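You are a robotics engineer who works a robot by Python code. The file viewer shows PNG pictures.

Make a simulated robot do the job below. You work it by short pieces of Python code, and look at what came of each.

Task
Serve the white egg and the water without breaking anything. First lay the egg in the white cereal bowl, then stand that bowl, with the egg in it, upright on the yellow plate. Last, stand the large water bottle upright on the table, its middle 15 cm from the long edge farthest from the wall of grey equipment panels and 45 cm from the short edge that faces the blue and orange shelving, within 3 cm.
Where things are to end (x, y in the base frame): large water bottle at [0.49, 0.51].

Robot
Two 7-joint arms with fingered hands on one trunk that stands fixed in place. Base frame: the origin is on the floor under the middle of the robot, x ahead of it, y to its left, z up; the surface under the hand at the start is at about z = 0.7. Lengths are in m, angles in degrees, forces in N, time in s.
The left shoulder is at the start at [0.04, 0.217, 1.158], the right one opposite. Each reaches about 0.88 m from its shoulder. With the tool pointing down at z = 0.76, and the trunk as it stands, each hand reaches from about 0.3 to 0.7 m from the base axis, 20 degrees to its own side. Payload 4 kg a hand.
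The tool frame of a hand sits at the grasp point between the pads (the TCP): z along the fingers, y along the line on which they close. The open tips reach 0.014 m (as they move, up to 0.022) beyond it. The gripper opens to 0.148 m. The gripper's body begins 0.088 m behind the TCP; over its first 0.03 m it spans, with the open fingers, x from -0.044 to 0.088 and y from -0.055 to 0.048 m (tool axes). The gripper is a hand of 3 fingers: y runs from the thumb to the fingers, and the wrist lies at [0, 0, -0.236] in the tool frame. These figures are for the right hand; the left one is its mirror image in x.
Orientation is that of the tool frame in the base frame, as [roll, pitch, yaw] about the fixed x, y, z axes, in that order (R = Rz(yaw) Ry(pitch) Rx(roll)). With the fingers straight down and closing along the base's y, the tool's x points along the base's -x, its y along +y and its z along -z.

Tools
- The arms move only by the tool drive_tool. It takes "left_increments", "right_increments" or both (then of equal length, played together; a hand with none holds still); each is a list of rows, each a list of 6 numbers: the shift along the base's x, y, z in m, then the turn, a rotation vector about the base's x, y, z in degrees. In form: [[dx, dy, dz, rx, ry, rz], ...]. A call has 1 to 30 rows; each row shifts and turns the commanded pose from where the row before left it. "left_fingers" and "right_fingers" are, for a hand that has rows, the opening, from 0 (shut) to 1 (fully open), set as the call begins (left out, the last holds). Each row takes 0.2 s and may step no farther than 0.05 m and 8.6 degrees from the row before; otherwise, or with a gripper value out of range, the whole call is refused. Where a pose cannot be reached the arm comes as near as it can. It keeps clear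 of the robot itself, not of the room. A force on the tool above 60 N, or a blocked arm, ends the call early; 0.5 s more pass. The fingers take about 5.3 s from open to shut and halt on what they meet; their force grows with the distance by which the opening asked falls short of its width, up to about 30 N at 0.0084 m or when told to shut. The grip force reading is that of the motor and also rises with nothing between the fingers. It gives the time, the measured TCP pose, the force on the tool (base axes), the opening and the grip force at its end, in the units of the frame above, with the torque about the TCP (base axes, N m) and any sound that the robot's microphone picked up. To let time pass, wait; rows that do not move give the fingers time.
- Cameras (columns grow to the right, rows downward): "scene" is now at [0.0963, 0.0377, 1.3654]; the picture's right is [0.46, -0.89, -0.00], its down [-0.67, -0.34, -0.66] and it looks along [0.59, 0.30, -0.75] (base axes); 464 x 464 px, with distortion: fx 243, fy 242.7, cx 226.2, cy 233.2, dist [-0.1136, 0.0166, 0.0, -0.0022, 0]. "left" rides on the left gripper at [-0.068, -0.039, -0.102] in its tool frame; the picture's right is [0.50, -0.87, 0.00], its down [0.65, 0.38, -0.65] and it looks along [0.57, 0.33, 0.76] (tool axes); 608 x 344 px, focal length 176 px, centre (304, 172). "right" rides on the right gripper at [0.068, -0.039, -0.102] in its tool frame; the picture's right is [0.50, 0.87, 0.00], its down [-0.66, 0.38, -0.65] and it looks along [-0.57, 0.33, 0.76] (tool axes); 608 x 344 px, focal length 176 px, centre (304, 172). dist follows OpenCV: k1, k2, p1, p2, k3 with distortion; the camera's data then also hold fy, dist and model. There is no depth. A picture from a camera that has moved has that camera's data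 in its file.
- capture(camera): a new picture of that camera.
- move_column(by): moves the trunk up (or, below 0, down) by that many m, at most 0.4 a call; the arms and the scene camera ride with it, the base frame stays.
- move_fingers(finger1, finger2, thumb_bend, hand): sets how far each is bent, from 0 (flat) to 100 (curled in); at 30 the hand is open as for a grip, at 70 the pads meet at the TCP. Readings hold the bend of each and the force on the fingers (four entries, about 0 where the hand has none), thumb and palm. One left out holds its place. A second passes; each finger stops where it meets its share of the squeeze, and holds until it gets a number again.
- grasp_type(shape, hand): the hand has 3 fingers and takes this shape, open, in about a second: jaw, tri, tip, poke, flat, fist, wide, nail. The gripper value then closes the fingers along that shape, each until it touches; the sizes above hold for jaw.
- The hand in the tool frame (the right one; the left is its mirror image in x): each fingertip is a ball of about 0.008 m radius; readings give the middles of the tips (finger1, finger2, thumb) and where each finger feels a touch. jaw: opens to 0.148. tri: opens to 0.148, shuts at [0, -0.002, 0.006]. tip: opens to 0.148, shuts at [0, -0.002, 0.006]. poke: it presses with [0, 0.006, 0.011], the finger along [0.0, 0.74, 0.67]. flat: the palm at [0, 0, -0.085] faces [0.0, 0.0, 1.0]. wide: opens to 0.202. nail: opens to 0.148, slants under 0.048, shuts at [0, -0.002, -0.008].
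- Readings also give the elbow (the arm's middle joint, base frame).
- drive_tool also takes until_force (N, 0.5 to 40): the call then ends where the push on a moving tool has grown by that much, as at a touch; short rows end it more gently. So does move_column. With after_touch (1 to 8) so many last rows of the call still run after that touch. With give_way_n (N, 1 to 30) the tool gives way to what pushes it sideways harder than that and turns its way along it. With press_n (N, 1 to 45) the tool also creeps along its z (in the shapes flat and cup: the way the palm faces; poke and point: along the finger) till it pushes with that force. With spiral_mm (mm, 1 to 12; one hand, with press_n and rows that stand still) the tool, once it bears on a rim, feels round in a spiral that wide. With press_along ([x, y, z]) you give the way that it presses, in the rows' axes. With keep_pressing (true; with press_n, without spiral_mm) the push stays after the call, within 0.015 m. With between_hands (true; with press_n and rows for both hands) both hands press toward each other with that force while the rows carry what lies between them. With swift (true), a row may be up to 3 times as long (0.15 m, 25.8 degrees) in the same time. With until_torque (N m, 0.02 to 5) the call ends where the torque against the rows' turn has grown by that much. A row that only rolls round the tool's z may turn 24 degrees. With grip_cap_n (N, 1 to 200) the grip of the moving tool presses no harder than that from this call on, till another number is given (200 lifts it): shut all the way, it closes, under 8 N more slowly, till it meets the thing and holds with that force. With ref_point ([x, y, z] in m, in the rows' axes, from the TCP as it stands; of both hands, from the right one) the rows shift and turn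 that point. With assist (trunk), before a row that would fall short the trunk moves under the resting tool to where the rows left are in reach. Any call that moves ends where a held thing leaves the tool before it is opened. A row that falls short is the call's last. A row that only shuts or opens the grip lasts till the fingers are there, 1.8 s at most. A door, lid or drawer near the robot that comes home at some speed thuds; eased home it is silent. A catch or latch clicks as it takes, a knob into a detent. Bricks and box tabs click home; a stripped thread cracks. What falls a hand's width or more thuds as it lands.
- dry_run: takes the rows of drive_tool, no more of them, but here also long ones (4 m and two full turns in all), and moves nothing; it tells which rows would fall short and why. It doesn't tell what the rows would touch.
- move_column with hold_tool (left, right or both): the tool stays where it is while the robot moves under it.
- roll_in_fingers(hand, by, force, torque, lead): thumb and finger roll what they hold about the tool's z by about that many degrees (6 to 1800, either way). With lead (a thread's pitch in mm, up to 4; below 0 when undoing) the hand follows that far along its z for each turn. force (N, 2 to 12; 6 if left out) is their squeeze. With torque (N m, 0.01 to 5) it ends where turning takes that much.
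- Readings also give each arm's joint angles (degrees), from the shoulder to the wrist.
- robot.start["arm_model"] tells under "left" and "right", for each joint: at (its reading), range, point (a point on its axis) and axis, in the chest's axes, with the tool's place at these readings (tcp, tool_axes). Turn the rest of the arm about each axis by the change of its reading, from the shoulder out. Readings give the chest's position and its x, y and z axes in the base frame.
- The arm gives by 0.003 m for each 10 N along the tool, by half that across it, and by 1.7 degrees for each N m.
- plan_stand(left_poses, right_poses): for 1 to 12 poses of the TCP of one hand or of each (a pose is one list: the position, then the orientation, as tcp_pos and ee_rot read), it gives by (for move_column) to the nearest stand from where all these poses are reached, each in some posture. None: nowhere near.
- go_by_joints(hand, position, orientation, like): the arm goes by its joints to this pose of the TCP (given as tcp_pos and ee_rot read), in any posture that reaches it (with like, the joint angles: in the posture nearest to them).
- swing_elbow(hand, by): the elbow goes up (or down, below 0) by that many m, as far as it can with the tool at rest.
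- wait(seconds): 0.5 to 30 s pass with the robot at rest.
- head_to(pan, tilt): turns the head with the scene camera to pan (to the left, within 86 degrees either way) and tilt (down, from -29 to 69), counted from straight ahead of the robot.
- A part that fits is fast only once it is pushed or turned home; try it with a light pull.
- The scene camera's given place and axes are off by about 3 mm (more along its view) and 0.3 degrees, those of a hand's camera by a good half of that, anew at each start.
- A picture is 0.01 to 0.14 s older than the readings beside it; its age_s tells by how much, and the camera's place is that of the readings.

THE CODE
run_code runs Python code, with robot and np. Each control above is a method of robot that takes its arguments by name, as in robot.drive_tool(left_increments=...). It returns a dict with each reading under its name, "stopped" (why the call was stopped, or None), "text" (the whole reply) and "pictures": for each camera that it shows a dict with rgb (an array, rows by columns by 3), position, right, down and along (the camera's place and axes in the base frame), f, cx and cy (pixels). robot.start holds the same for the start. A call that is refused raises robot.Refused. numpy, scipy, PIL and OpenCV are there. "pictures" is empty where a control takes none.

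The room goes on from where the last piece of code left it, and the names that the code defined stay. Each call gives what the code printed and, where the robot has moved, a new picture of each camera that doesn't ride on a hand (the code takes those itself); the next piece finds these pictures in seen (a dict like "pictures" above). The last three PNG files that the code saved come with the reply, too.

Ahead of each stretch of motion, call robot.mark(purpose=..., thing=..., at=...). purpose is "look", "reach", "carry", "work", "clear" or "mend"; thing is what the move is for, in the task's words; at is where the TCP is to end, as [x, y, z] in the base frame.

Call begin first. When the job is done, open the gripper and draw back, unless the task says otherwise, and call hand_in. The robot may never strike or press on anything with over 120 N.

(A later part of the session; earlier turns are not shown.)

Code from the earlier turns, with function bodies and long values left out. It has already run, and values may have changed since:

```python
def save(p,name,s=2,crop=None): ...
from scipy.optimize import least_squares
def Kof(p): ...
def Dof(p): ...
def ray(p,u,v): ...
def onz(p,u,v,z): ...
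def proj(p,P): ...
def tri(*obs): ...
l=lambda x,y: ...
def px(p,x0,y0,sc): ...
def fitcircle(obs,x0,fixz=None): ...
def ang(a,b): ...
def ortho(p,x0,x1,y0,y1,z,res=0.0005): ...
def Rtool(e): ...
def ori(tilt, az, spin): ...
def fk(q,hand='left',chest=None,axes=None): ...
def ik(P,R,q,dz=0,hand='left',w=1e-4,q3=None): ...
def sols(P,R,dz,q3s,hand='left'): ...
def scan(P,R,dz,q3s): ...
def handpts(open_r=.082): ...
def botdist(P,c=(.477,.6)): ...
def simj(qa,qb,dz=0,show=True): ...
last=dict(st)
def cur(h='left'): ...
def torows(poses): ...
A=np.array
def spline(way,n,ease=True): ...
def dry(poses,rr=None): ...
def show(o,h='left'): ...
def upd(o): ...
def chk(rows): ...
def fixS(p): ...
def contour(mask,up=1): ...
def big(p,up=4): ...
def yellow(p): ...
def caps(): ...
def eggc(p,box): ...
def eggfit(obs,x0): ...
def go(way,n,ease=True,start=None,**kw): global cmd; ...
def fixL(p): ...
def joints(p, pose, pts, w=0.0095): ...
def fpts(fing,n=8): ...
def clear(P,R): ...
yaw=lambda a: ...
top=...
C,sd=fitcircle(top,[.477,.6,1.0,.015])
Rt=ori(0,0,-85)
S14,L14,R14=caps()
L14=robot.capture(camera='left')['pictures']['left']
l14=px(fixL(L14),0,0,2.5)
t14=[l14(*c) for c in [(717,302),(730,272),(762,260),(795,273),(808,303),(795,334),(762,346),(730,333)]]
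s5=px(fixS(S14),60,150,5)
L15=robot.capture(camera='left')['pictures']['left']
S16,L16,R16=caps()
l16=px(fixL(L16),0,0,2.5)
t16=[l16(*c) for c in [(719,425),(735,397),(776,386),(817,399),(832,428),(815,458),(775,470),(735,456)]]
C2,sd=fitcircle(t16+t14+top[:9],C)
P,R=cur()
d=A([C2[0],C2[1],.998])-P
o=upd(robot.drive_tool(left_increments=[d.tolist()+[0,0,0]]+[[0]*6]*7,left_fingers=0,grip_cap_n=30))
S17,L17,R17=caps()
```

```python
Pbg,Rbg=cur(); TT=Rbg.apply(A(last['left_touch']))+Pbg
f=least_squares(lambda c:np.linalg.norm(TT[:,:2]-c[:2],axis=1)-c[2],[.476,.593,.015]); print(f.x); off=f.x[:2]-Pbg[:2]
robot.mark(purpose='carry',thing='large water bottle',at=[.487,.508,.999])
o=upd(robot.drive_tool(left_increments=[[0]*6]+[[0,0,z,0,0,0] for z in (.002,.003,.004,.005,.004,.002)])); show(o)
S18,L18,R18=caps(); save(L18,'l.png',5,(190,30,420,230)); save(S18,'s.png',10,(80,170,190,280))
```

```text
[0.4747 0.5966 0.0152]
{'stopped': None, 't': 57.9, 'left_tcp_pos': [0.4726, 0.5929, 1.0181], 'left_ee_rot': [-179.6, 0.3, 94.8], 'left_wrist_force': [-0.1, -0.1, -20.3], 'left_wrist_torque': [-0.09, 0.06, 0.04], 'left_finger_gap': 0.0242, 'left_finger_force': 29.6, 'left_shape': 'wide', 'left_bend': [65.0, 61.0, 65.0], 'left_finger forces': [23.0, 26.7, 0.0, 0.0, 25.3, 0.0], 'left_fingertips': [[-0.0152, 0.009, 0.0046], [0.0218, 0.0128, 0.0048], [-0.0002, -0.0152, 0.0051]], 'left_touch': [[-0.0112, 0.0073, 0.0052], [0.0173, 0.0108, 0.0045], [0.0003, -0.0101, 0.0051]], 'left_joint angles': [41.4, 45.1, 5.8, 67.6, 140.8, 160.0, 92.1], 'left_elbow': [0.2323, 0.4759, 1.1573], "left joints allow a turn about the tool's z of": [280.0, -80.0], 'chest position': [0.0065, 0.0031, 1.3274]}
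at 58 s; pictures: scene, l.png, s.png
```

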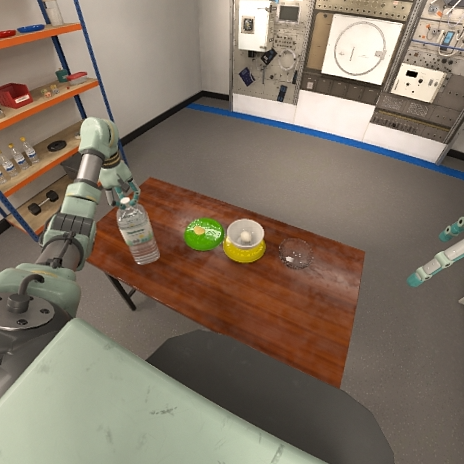

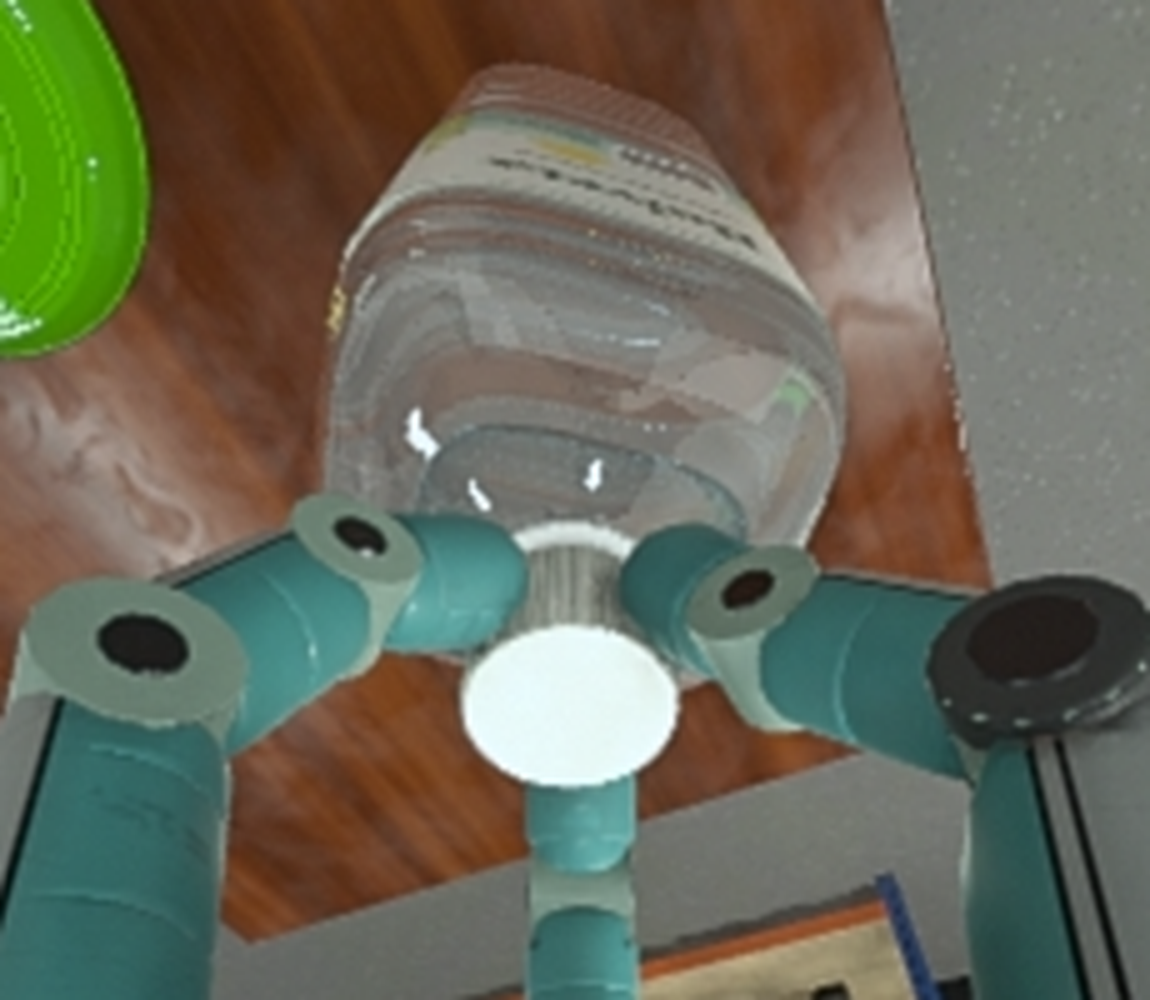

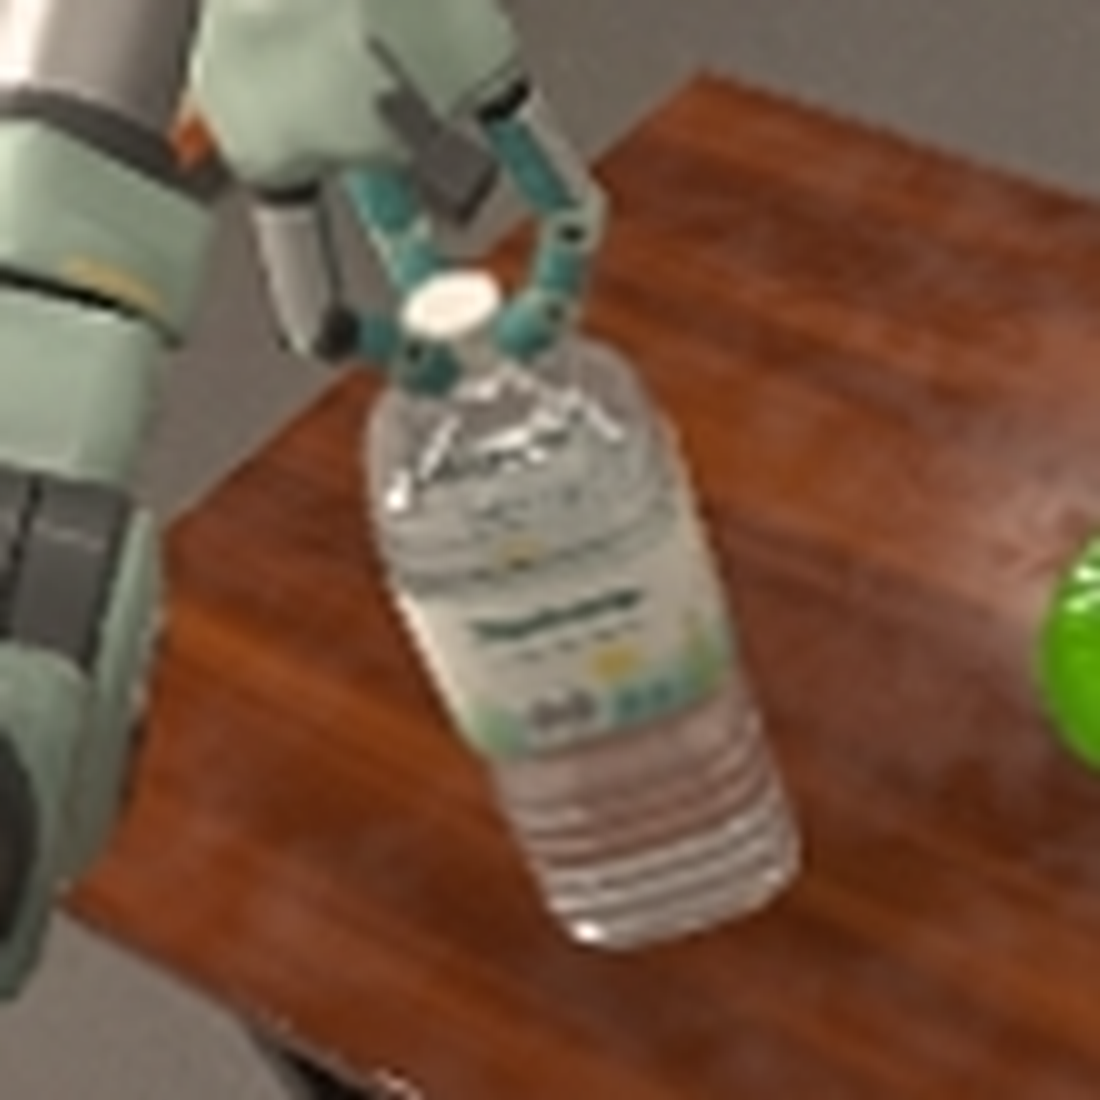

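```python
P,R=cur(); tg=A([.487,.507,1.008])
go([(A([.481,.545,1.017]),R),(tg,R)],12)
P,R=cur(); print(P)
if last['stopped'] is None:
    o=upd(robot.drive_tool(left_increments=[[0,0,-.002,0,0,0]]*12,until_force=17)); show(o)
S19,L19,R19=caps(); save(L19,'l.png',2.5); save(S19,'s.png',8,(80,160,220,300))
```

```text
{'stopped': None, 't': 60.8, 'left_tcp_pos': [0.486, 0.5041, 1.0077], 'left_ee_rot': [-179.6, 0.3, 94.8], 'left_wrist_force': [0.4, 0.3, -20.1], 'left_wrist_torque': [-0.08, 0.04, 0.0], 'left_finger_gap': 0.0242, 'left_finger_force': 30.3, 'left_shape': 'wide', 'left_bend': [65.0, 61.0, 65.0], 'left_finger forces': [23.1, 26.5, 0.0, 0.1, 25.3, 0.0], 'left_fingertips': [[-0.0152, 0.009, 0.0046], [0.0218, 0.0128, 0.0048], [-0.0002, -0.0152, 0.0051]], 'left_touch': [[-0.0107, 0.008, 0.0043], [0.0185, 0.0111, 0.0051], [-0.0003, -0.0107, 0.0052]], 'left_joint angles': [37.8, 43.5, -4.1, 80.9, 146.6, 165.0, 105.9], 'left_elbow': [0.2262, 0.4667, 1.1353], "left joints allow a turn about the tool's z of": [290.0, -60.0], 'chest position': [0.008, 0.0038, 1.3274]}
[0.486  0.5041 1.0077]
{'stopped': "stopped in row 11 (left hand): the force on the tool changed by as much as was asked; the commanded pose now lies on the row's line, as far along as the tool got", 't': 63.5, 'left_tcp_pos': [0.4869, 0.5066, 0.9977], 'left_ee_rot': [-179.6, 0.2, 94.8], 'left_wrist_force': [-1.0, -0.4, -11.1], 'left_wrist_torque': [-0.03, 0.01, -0.04], 'left_finger_gap': 0.0242, 'left_finger_force': 30.1, 'left_shape': 'wide', 'left_bend': [65.0, 61.0, 65.0], 'left_finger forces': [23.8, 27.1, 0.0, 0.1, 26.8, 0.0], 'left_fingertips': [[-0.0152, 0.009, 0.0046], [0.0218, 0.0128, 0.0048], [-0.0002, -0.0152, 0.0051]], 'left_touch': [[-0.0112, 0.0066, 0.0045], [0.0183, 0.0114, 0.0047], [-0.0003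, -0.0104, 0.0053]], 'left_joint angles': [37.0, 42.1, -2.3, 80.1, 145.5, 163.6, 105.3], 'left_elbow': [0.2298, 0.4619, 1.1321], "left joints allow a turn about the tool's z of": [290.0, -60.0], 'chest position': [0.0068, 0.0029, 1.3286], 'stopped in row 11 (left hand)': "the force on the tool changed by as much as was asked; the commanded pose now lies on the row's line, as far along as the tool got"}
at 63 s; pictures: scene, l.png, s.png
```

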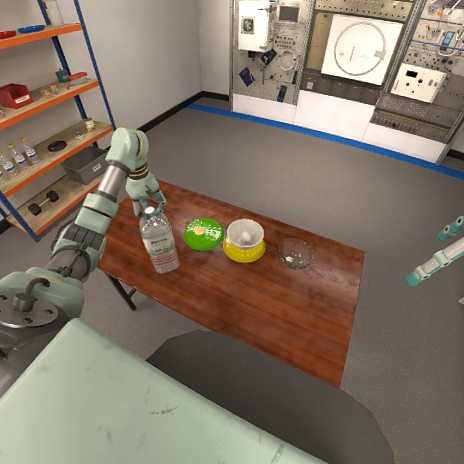

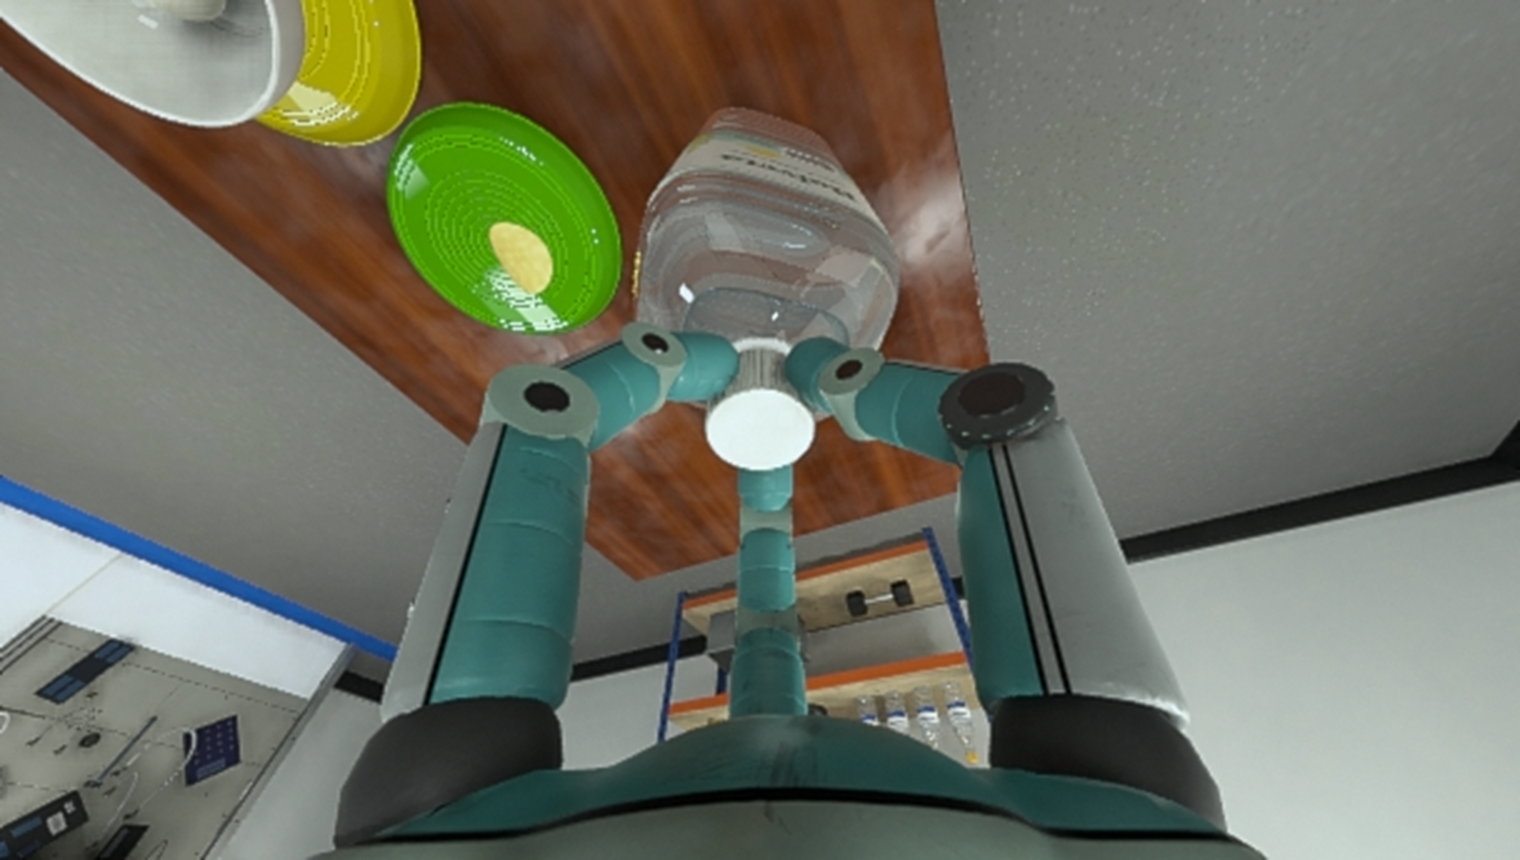

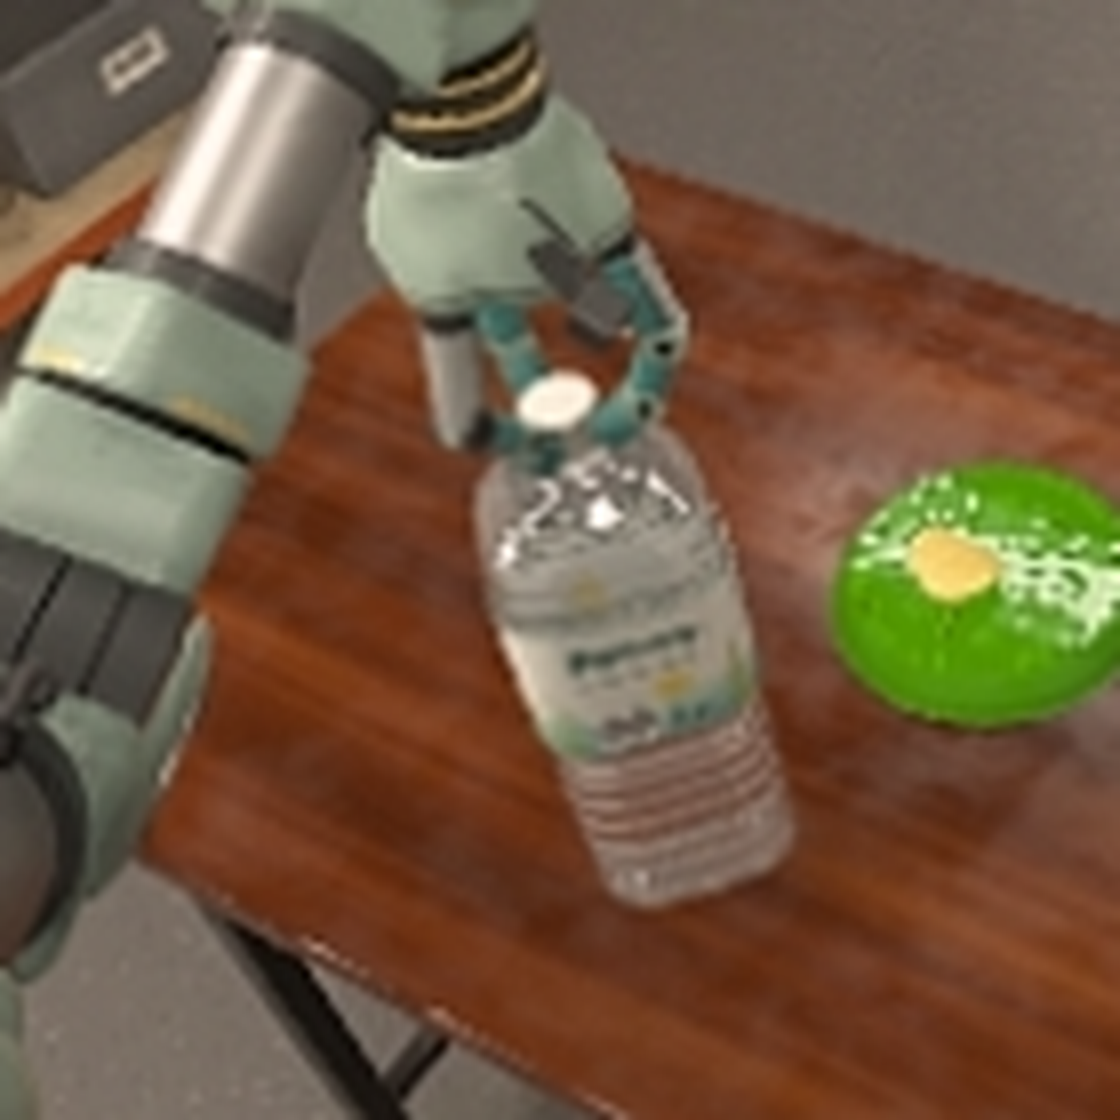

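```python
P,R=cur(); end=A([.42,.63,1.12])
mk=lambda P:[(P+[.004,.005,.05],ori(9,35,-85)),(P+[-.012,.04,.10],ori(15,40,-82)),(end,ori(18,45,-78))]
t=dry(spline([cur()]+mk(P),10)); print(t)
robot.mark(purpose='clear',thing='large water bottle',at=end.tolist())
o=upd(robot.drive_tool(left_increments=[[0,0,-.0015,0,0,0]]+[[0]*6]*5,left_fingers=.4)); show(o)
if 'fall short' not in t and o['left_finger_gap']>.055 and max(o['left_finger forces'])<.5:
    go(mk(cur()[0]),11,left_fingers=.72)
S20,L20,R20=caps(); save(L20,'l.png',2); save(S20,'s.png',5,(70,150,350,350))
```

```text
every row is in reach
{'stopped': None, 't': 65.5, 'left_tcp_pos': [0.4871, 0.5048, 0.9966], 'left_ee_rot': [-179.9, 0.0, 94.7], 'left_wrist_force': [-0.5, -0.2, 1.2], 'left_mean force': [-0.35, -0.21, 0.23], 'left_wrist_torque': [0.0, 0.05, 0.0], 'left_finger_gap': 0.0812, 'left_finger_force': 0.0, 'left_shape': 'wide', 'left_bend': [49.0, 48.0, 47.0], 'left_finger forces': [0.1, 0.1, 0.0, 0.0, 0.0, 0.0], 'left_fingertips': [[-0.0408, 0.024, 0.0041], [0.0423, 0.0237, 0.0061], [0.0002, -0.0494, 0.0049]], 'left_joint angles': [36.9, 41.2, -1.3, 79.3, 144.9, 162.5, 105.2], 'left_elbow': [0.2313, 0.4536, 1.1276], "left joints allow a turn about the tool's z of": [290.0, -70.0], 'chest position': [0.0054, 0.001, 1.3283]}
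{'stopped': None, 't': 68.1, 'left_tcp_pos': [0.4209, 0.6313, 1.1182], 'left_ee_rot': [164.8, -9.4, 103.4], 'left_wrist_force': [-0.4, 1.1, 0.3], 'left_wrist_torque': [0.02, 0.02, 0.0], 'left_finger_gap': 0.1452, 'left_finger_force': 0.1, 'left_shape': 'wide', 'left_bend': [31.0, 31.0, 31.0], 'left_finger forces': [0.0, 0.0, 0.0, 0.1, 0.0, 0.0], 'left_fingertips': [[-0.0699, 0.0396, 0.006], [0.07, 0.0406, 0.0063], [0.0002, -0.0813, 0.0065]], 'left_joint angles': [26.6, 57.9, 15.9, 94.0, 151.9, 160.0, 107.9], 'left_elbow': [0.153, 0.528, 1.1757], "left joints allow a turn about the tool's z of": [290.0, -70.0], 'chest position': [0.0053, 0.0008, 1.3271]}
at 68 s; pictures: scene, l.png, s.png
```

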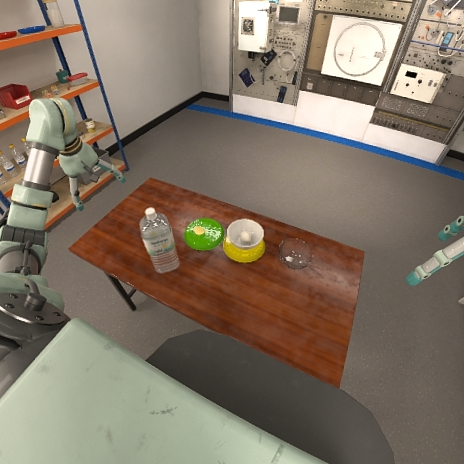

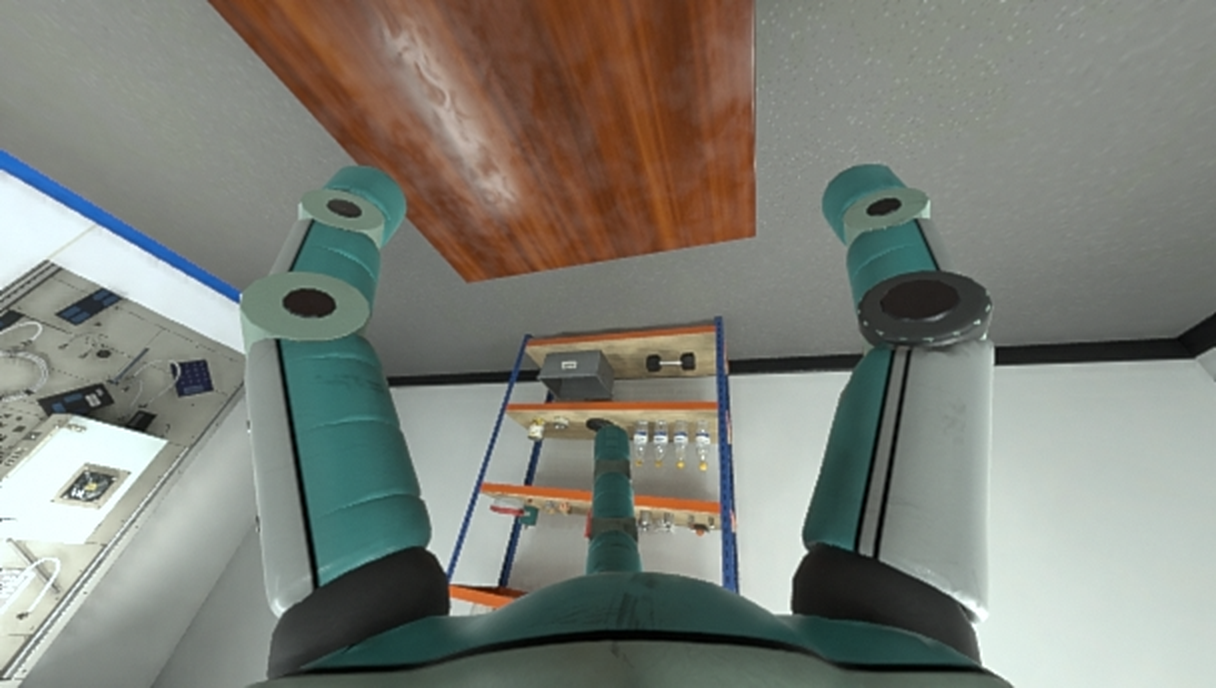

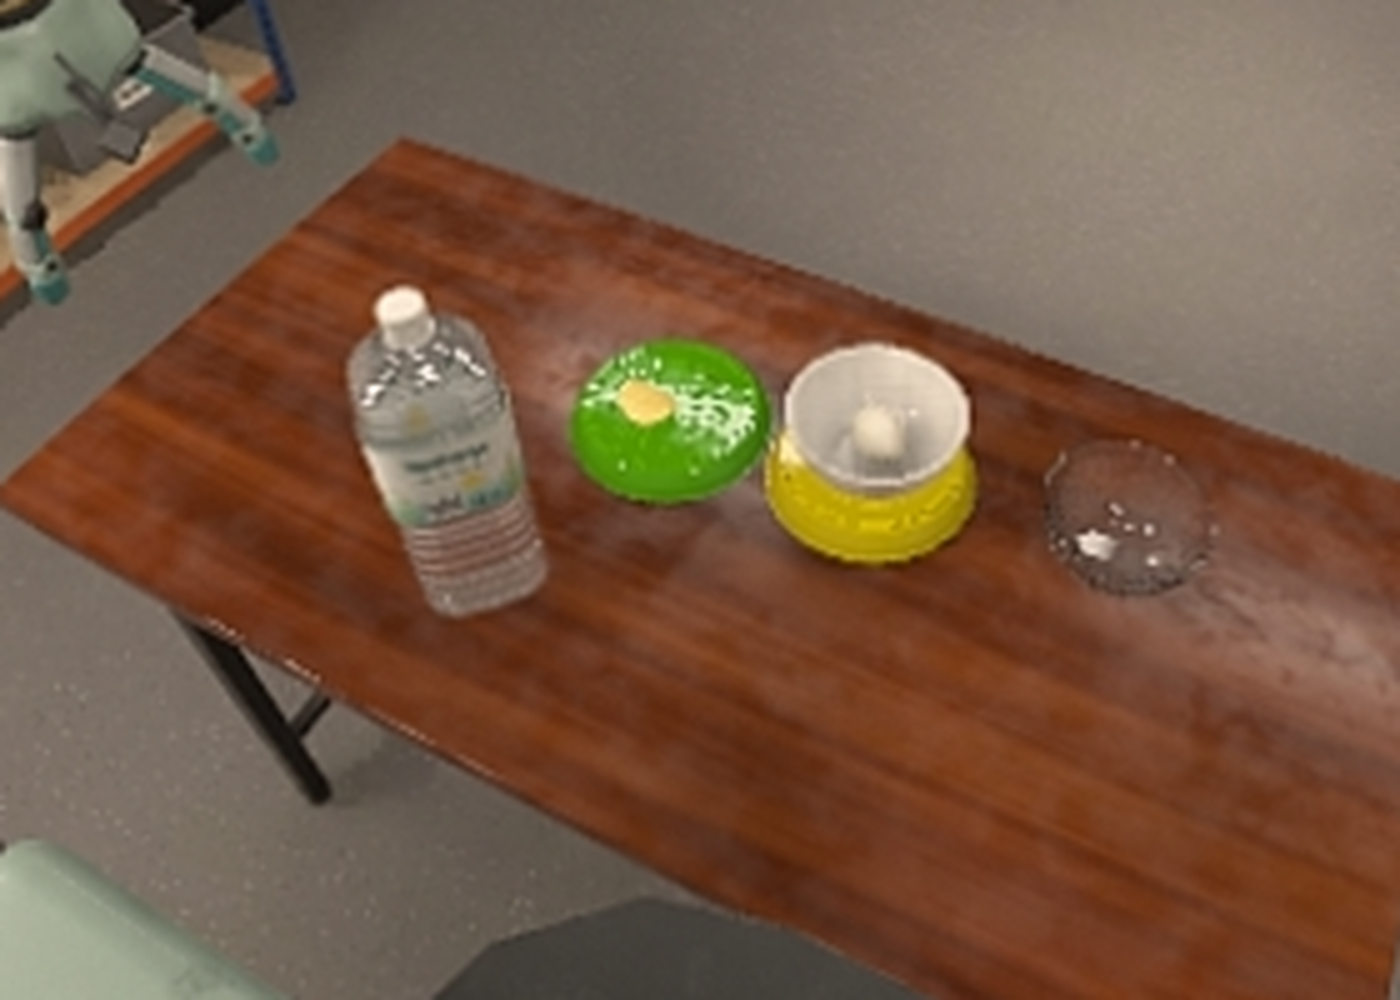

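```python
s20=px(fixS(S20),70,150,5); c=onz(*s20(401,304),1.0095); k=onz(*s20(-5,497),.7); k2=onz(*px(fixL(L20),0,0,2)(756,236),.7)
print('cap',c,'corner',k,k2,'from long edge',c[0]-k2[0],'from short edge',k2[1]-c[1])
print('bowl',fitcircle([s20(*p) for p in [(784,408),(815,360),(875,343),(940,365),(971,418),(945,468),(880,487),(815,462)]],[.72,.26,.79,.075],.7966))
print('plate',fitcircle([s20(*p) for p in [(765,482),(790,535),(868,565),(945,542),(978,490)]],[.72,.26,.7,.093],.701))
save(robot.capture(camera='scene')['pictures']['scene'],'s.png',14,(210,205,280,275))
```

```text
cap [0.4879 0.5027 1.0095] corner [0.3465 0.9541 0.7   ] [0.3393 0.9596 0.7   ] from long edge 0.1486024984190859 from short edge 0.45693522427718336
bowl (array([0.7231, 0.2598, 0.7901, 0.0771]), np.float64(0.0011457512466338973))
plate (array([0.73  , 0.2633, 0.6921, 0.0939]), np.float64(0.0011287389741113723))
at 68 s; pictures: s.png
```

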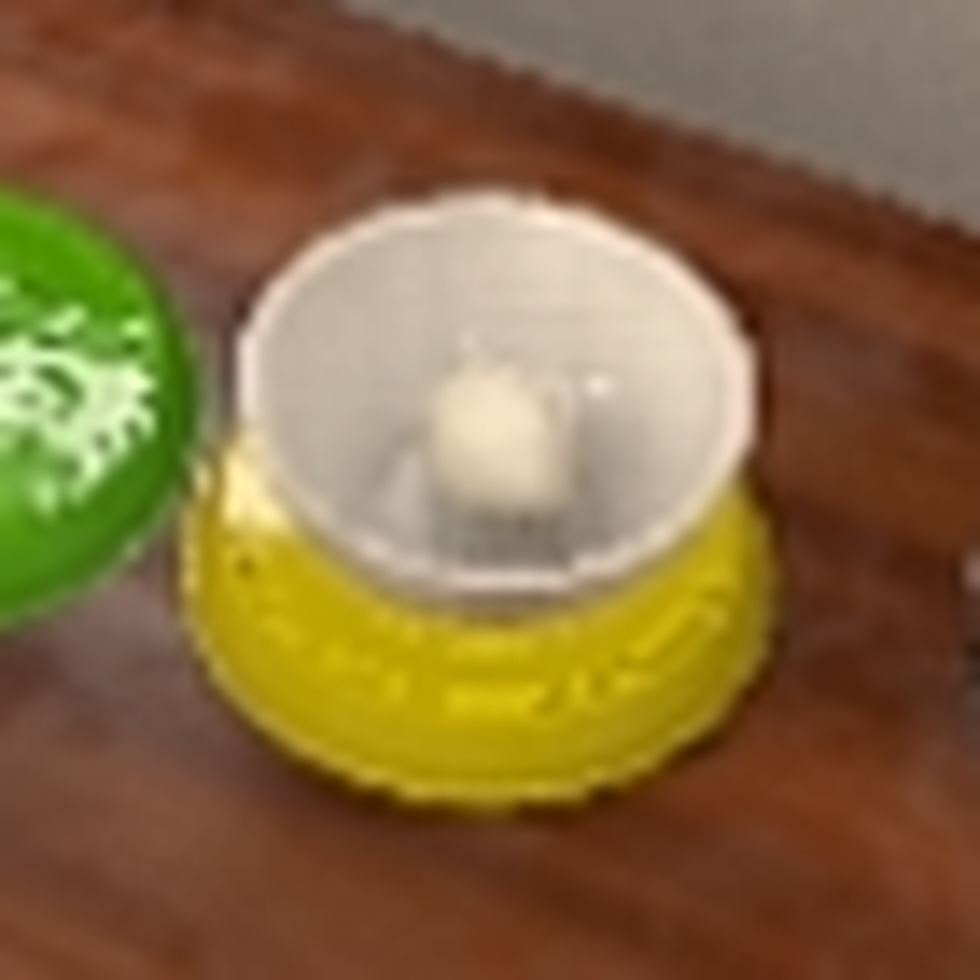

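Request:
hand_in()

```text
Handed in.
```

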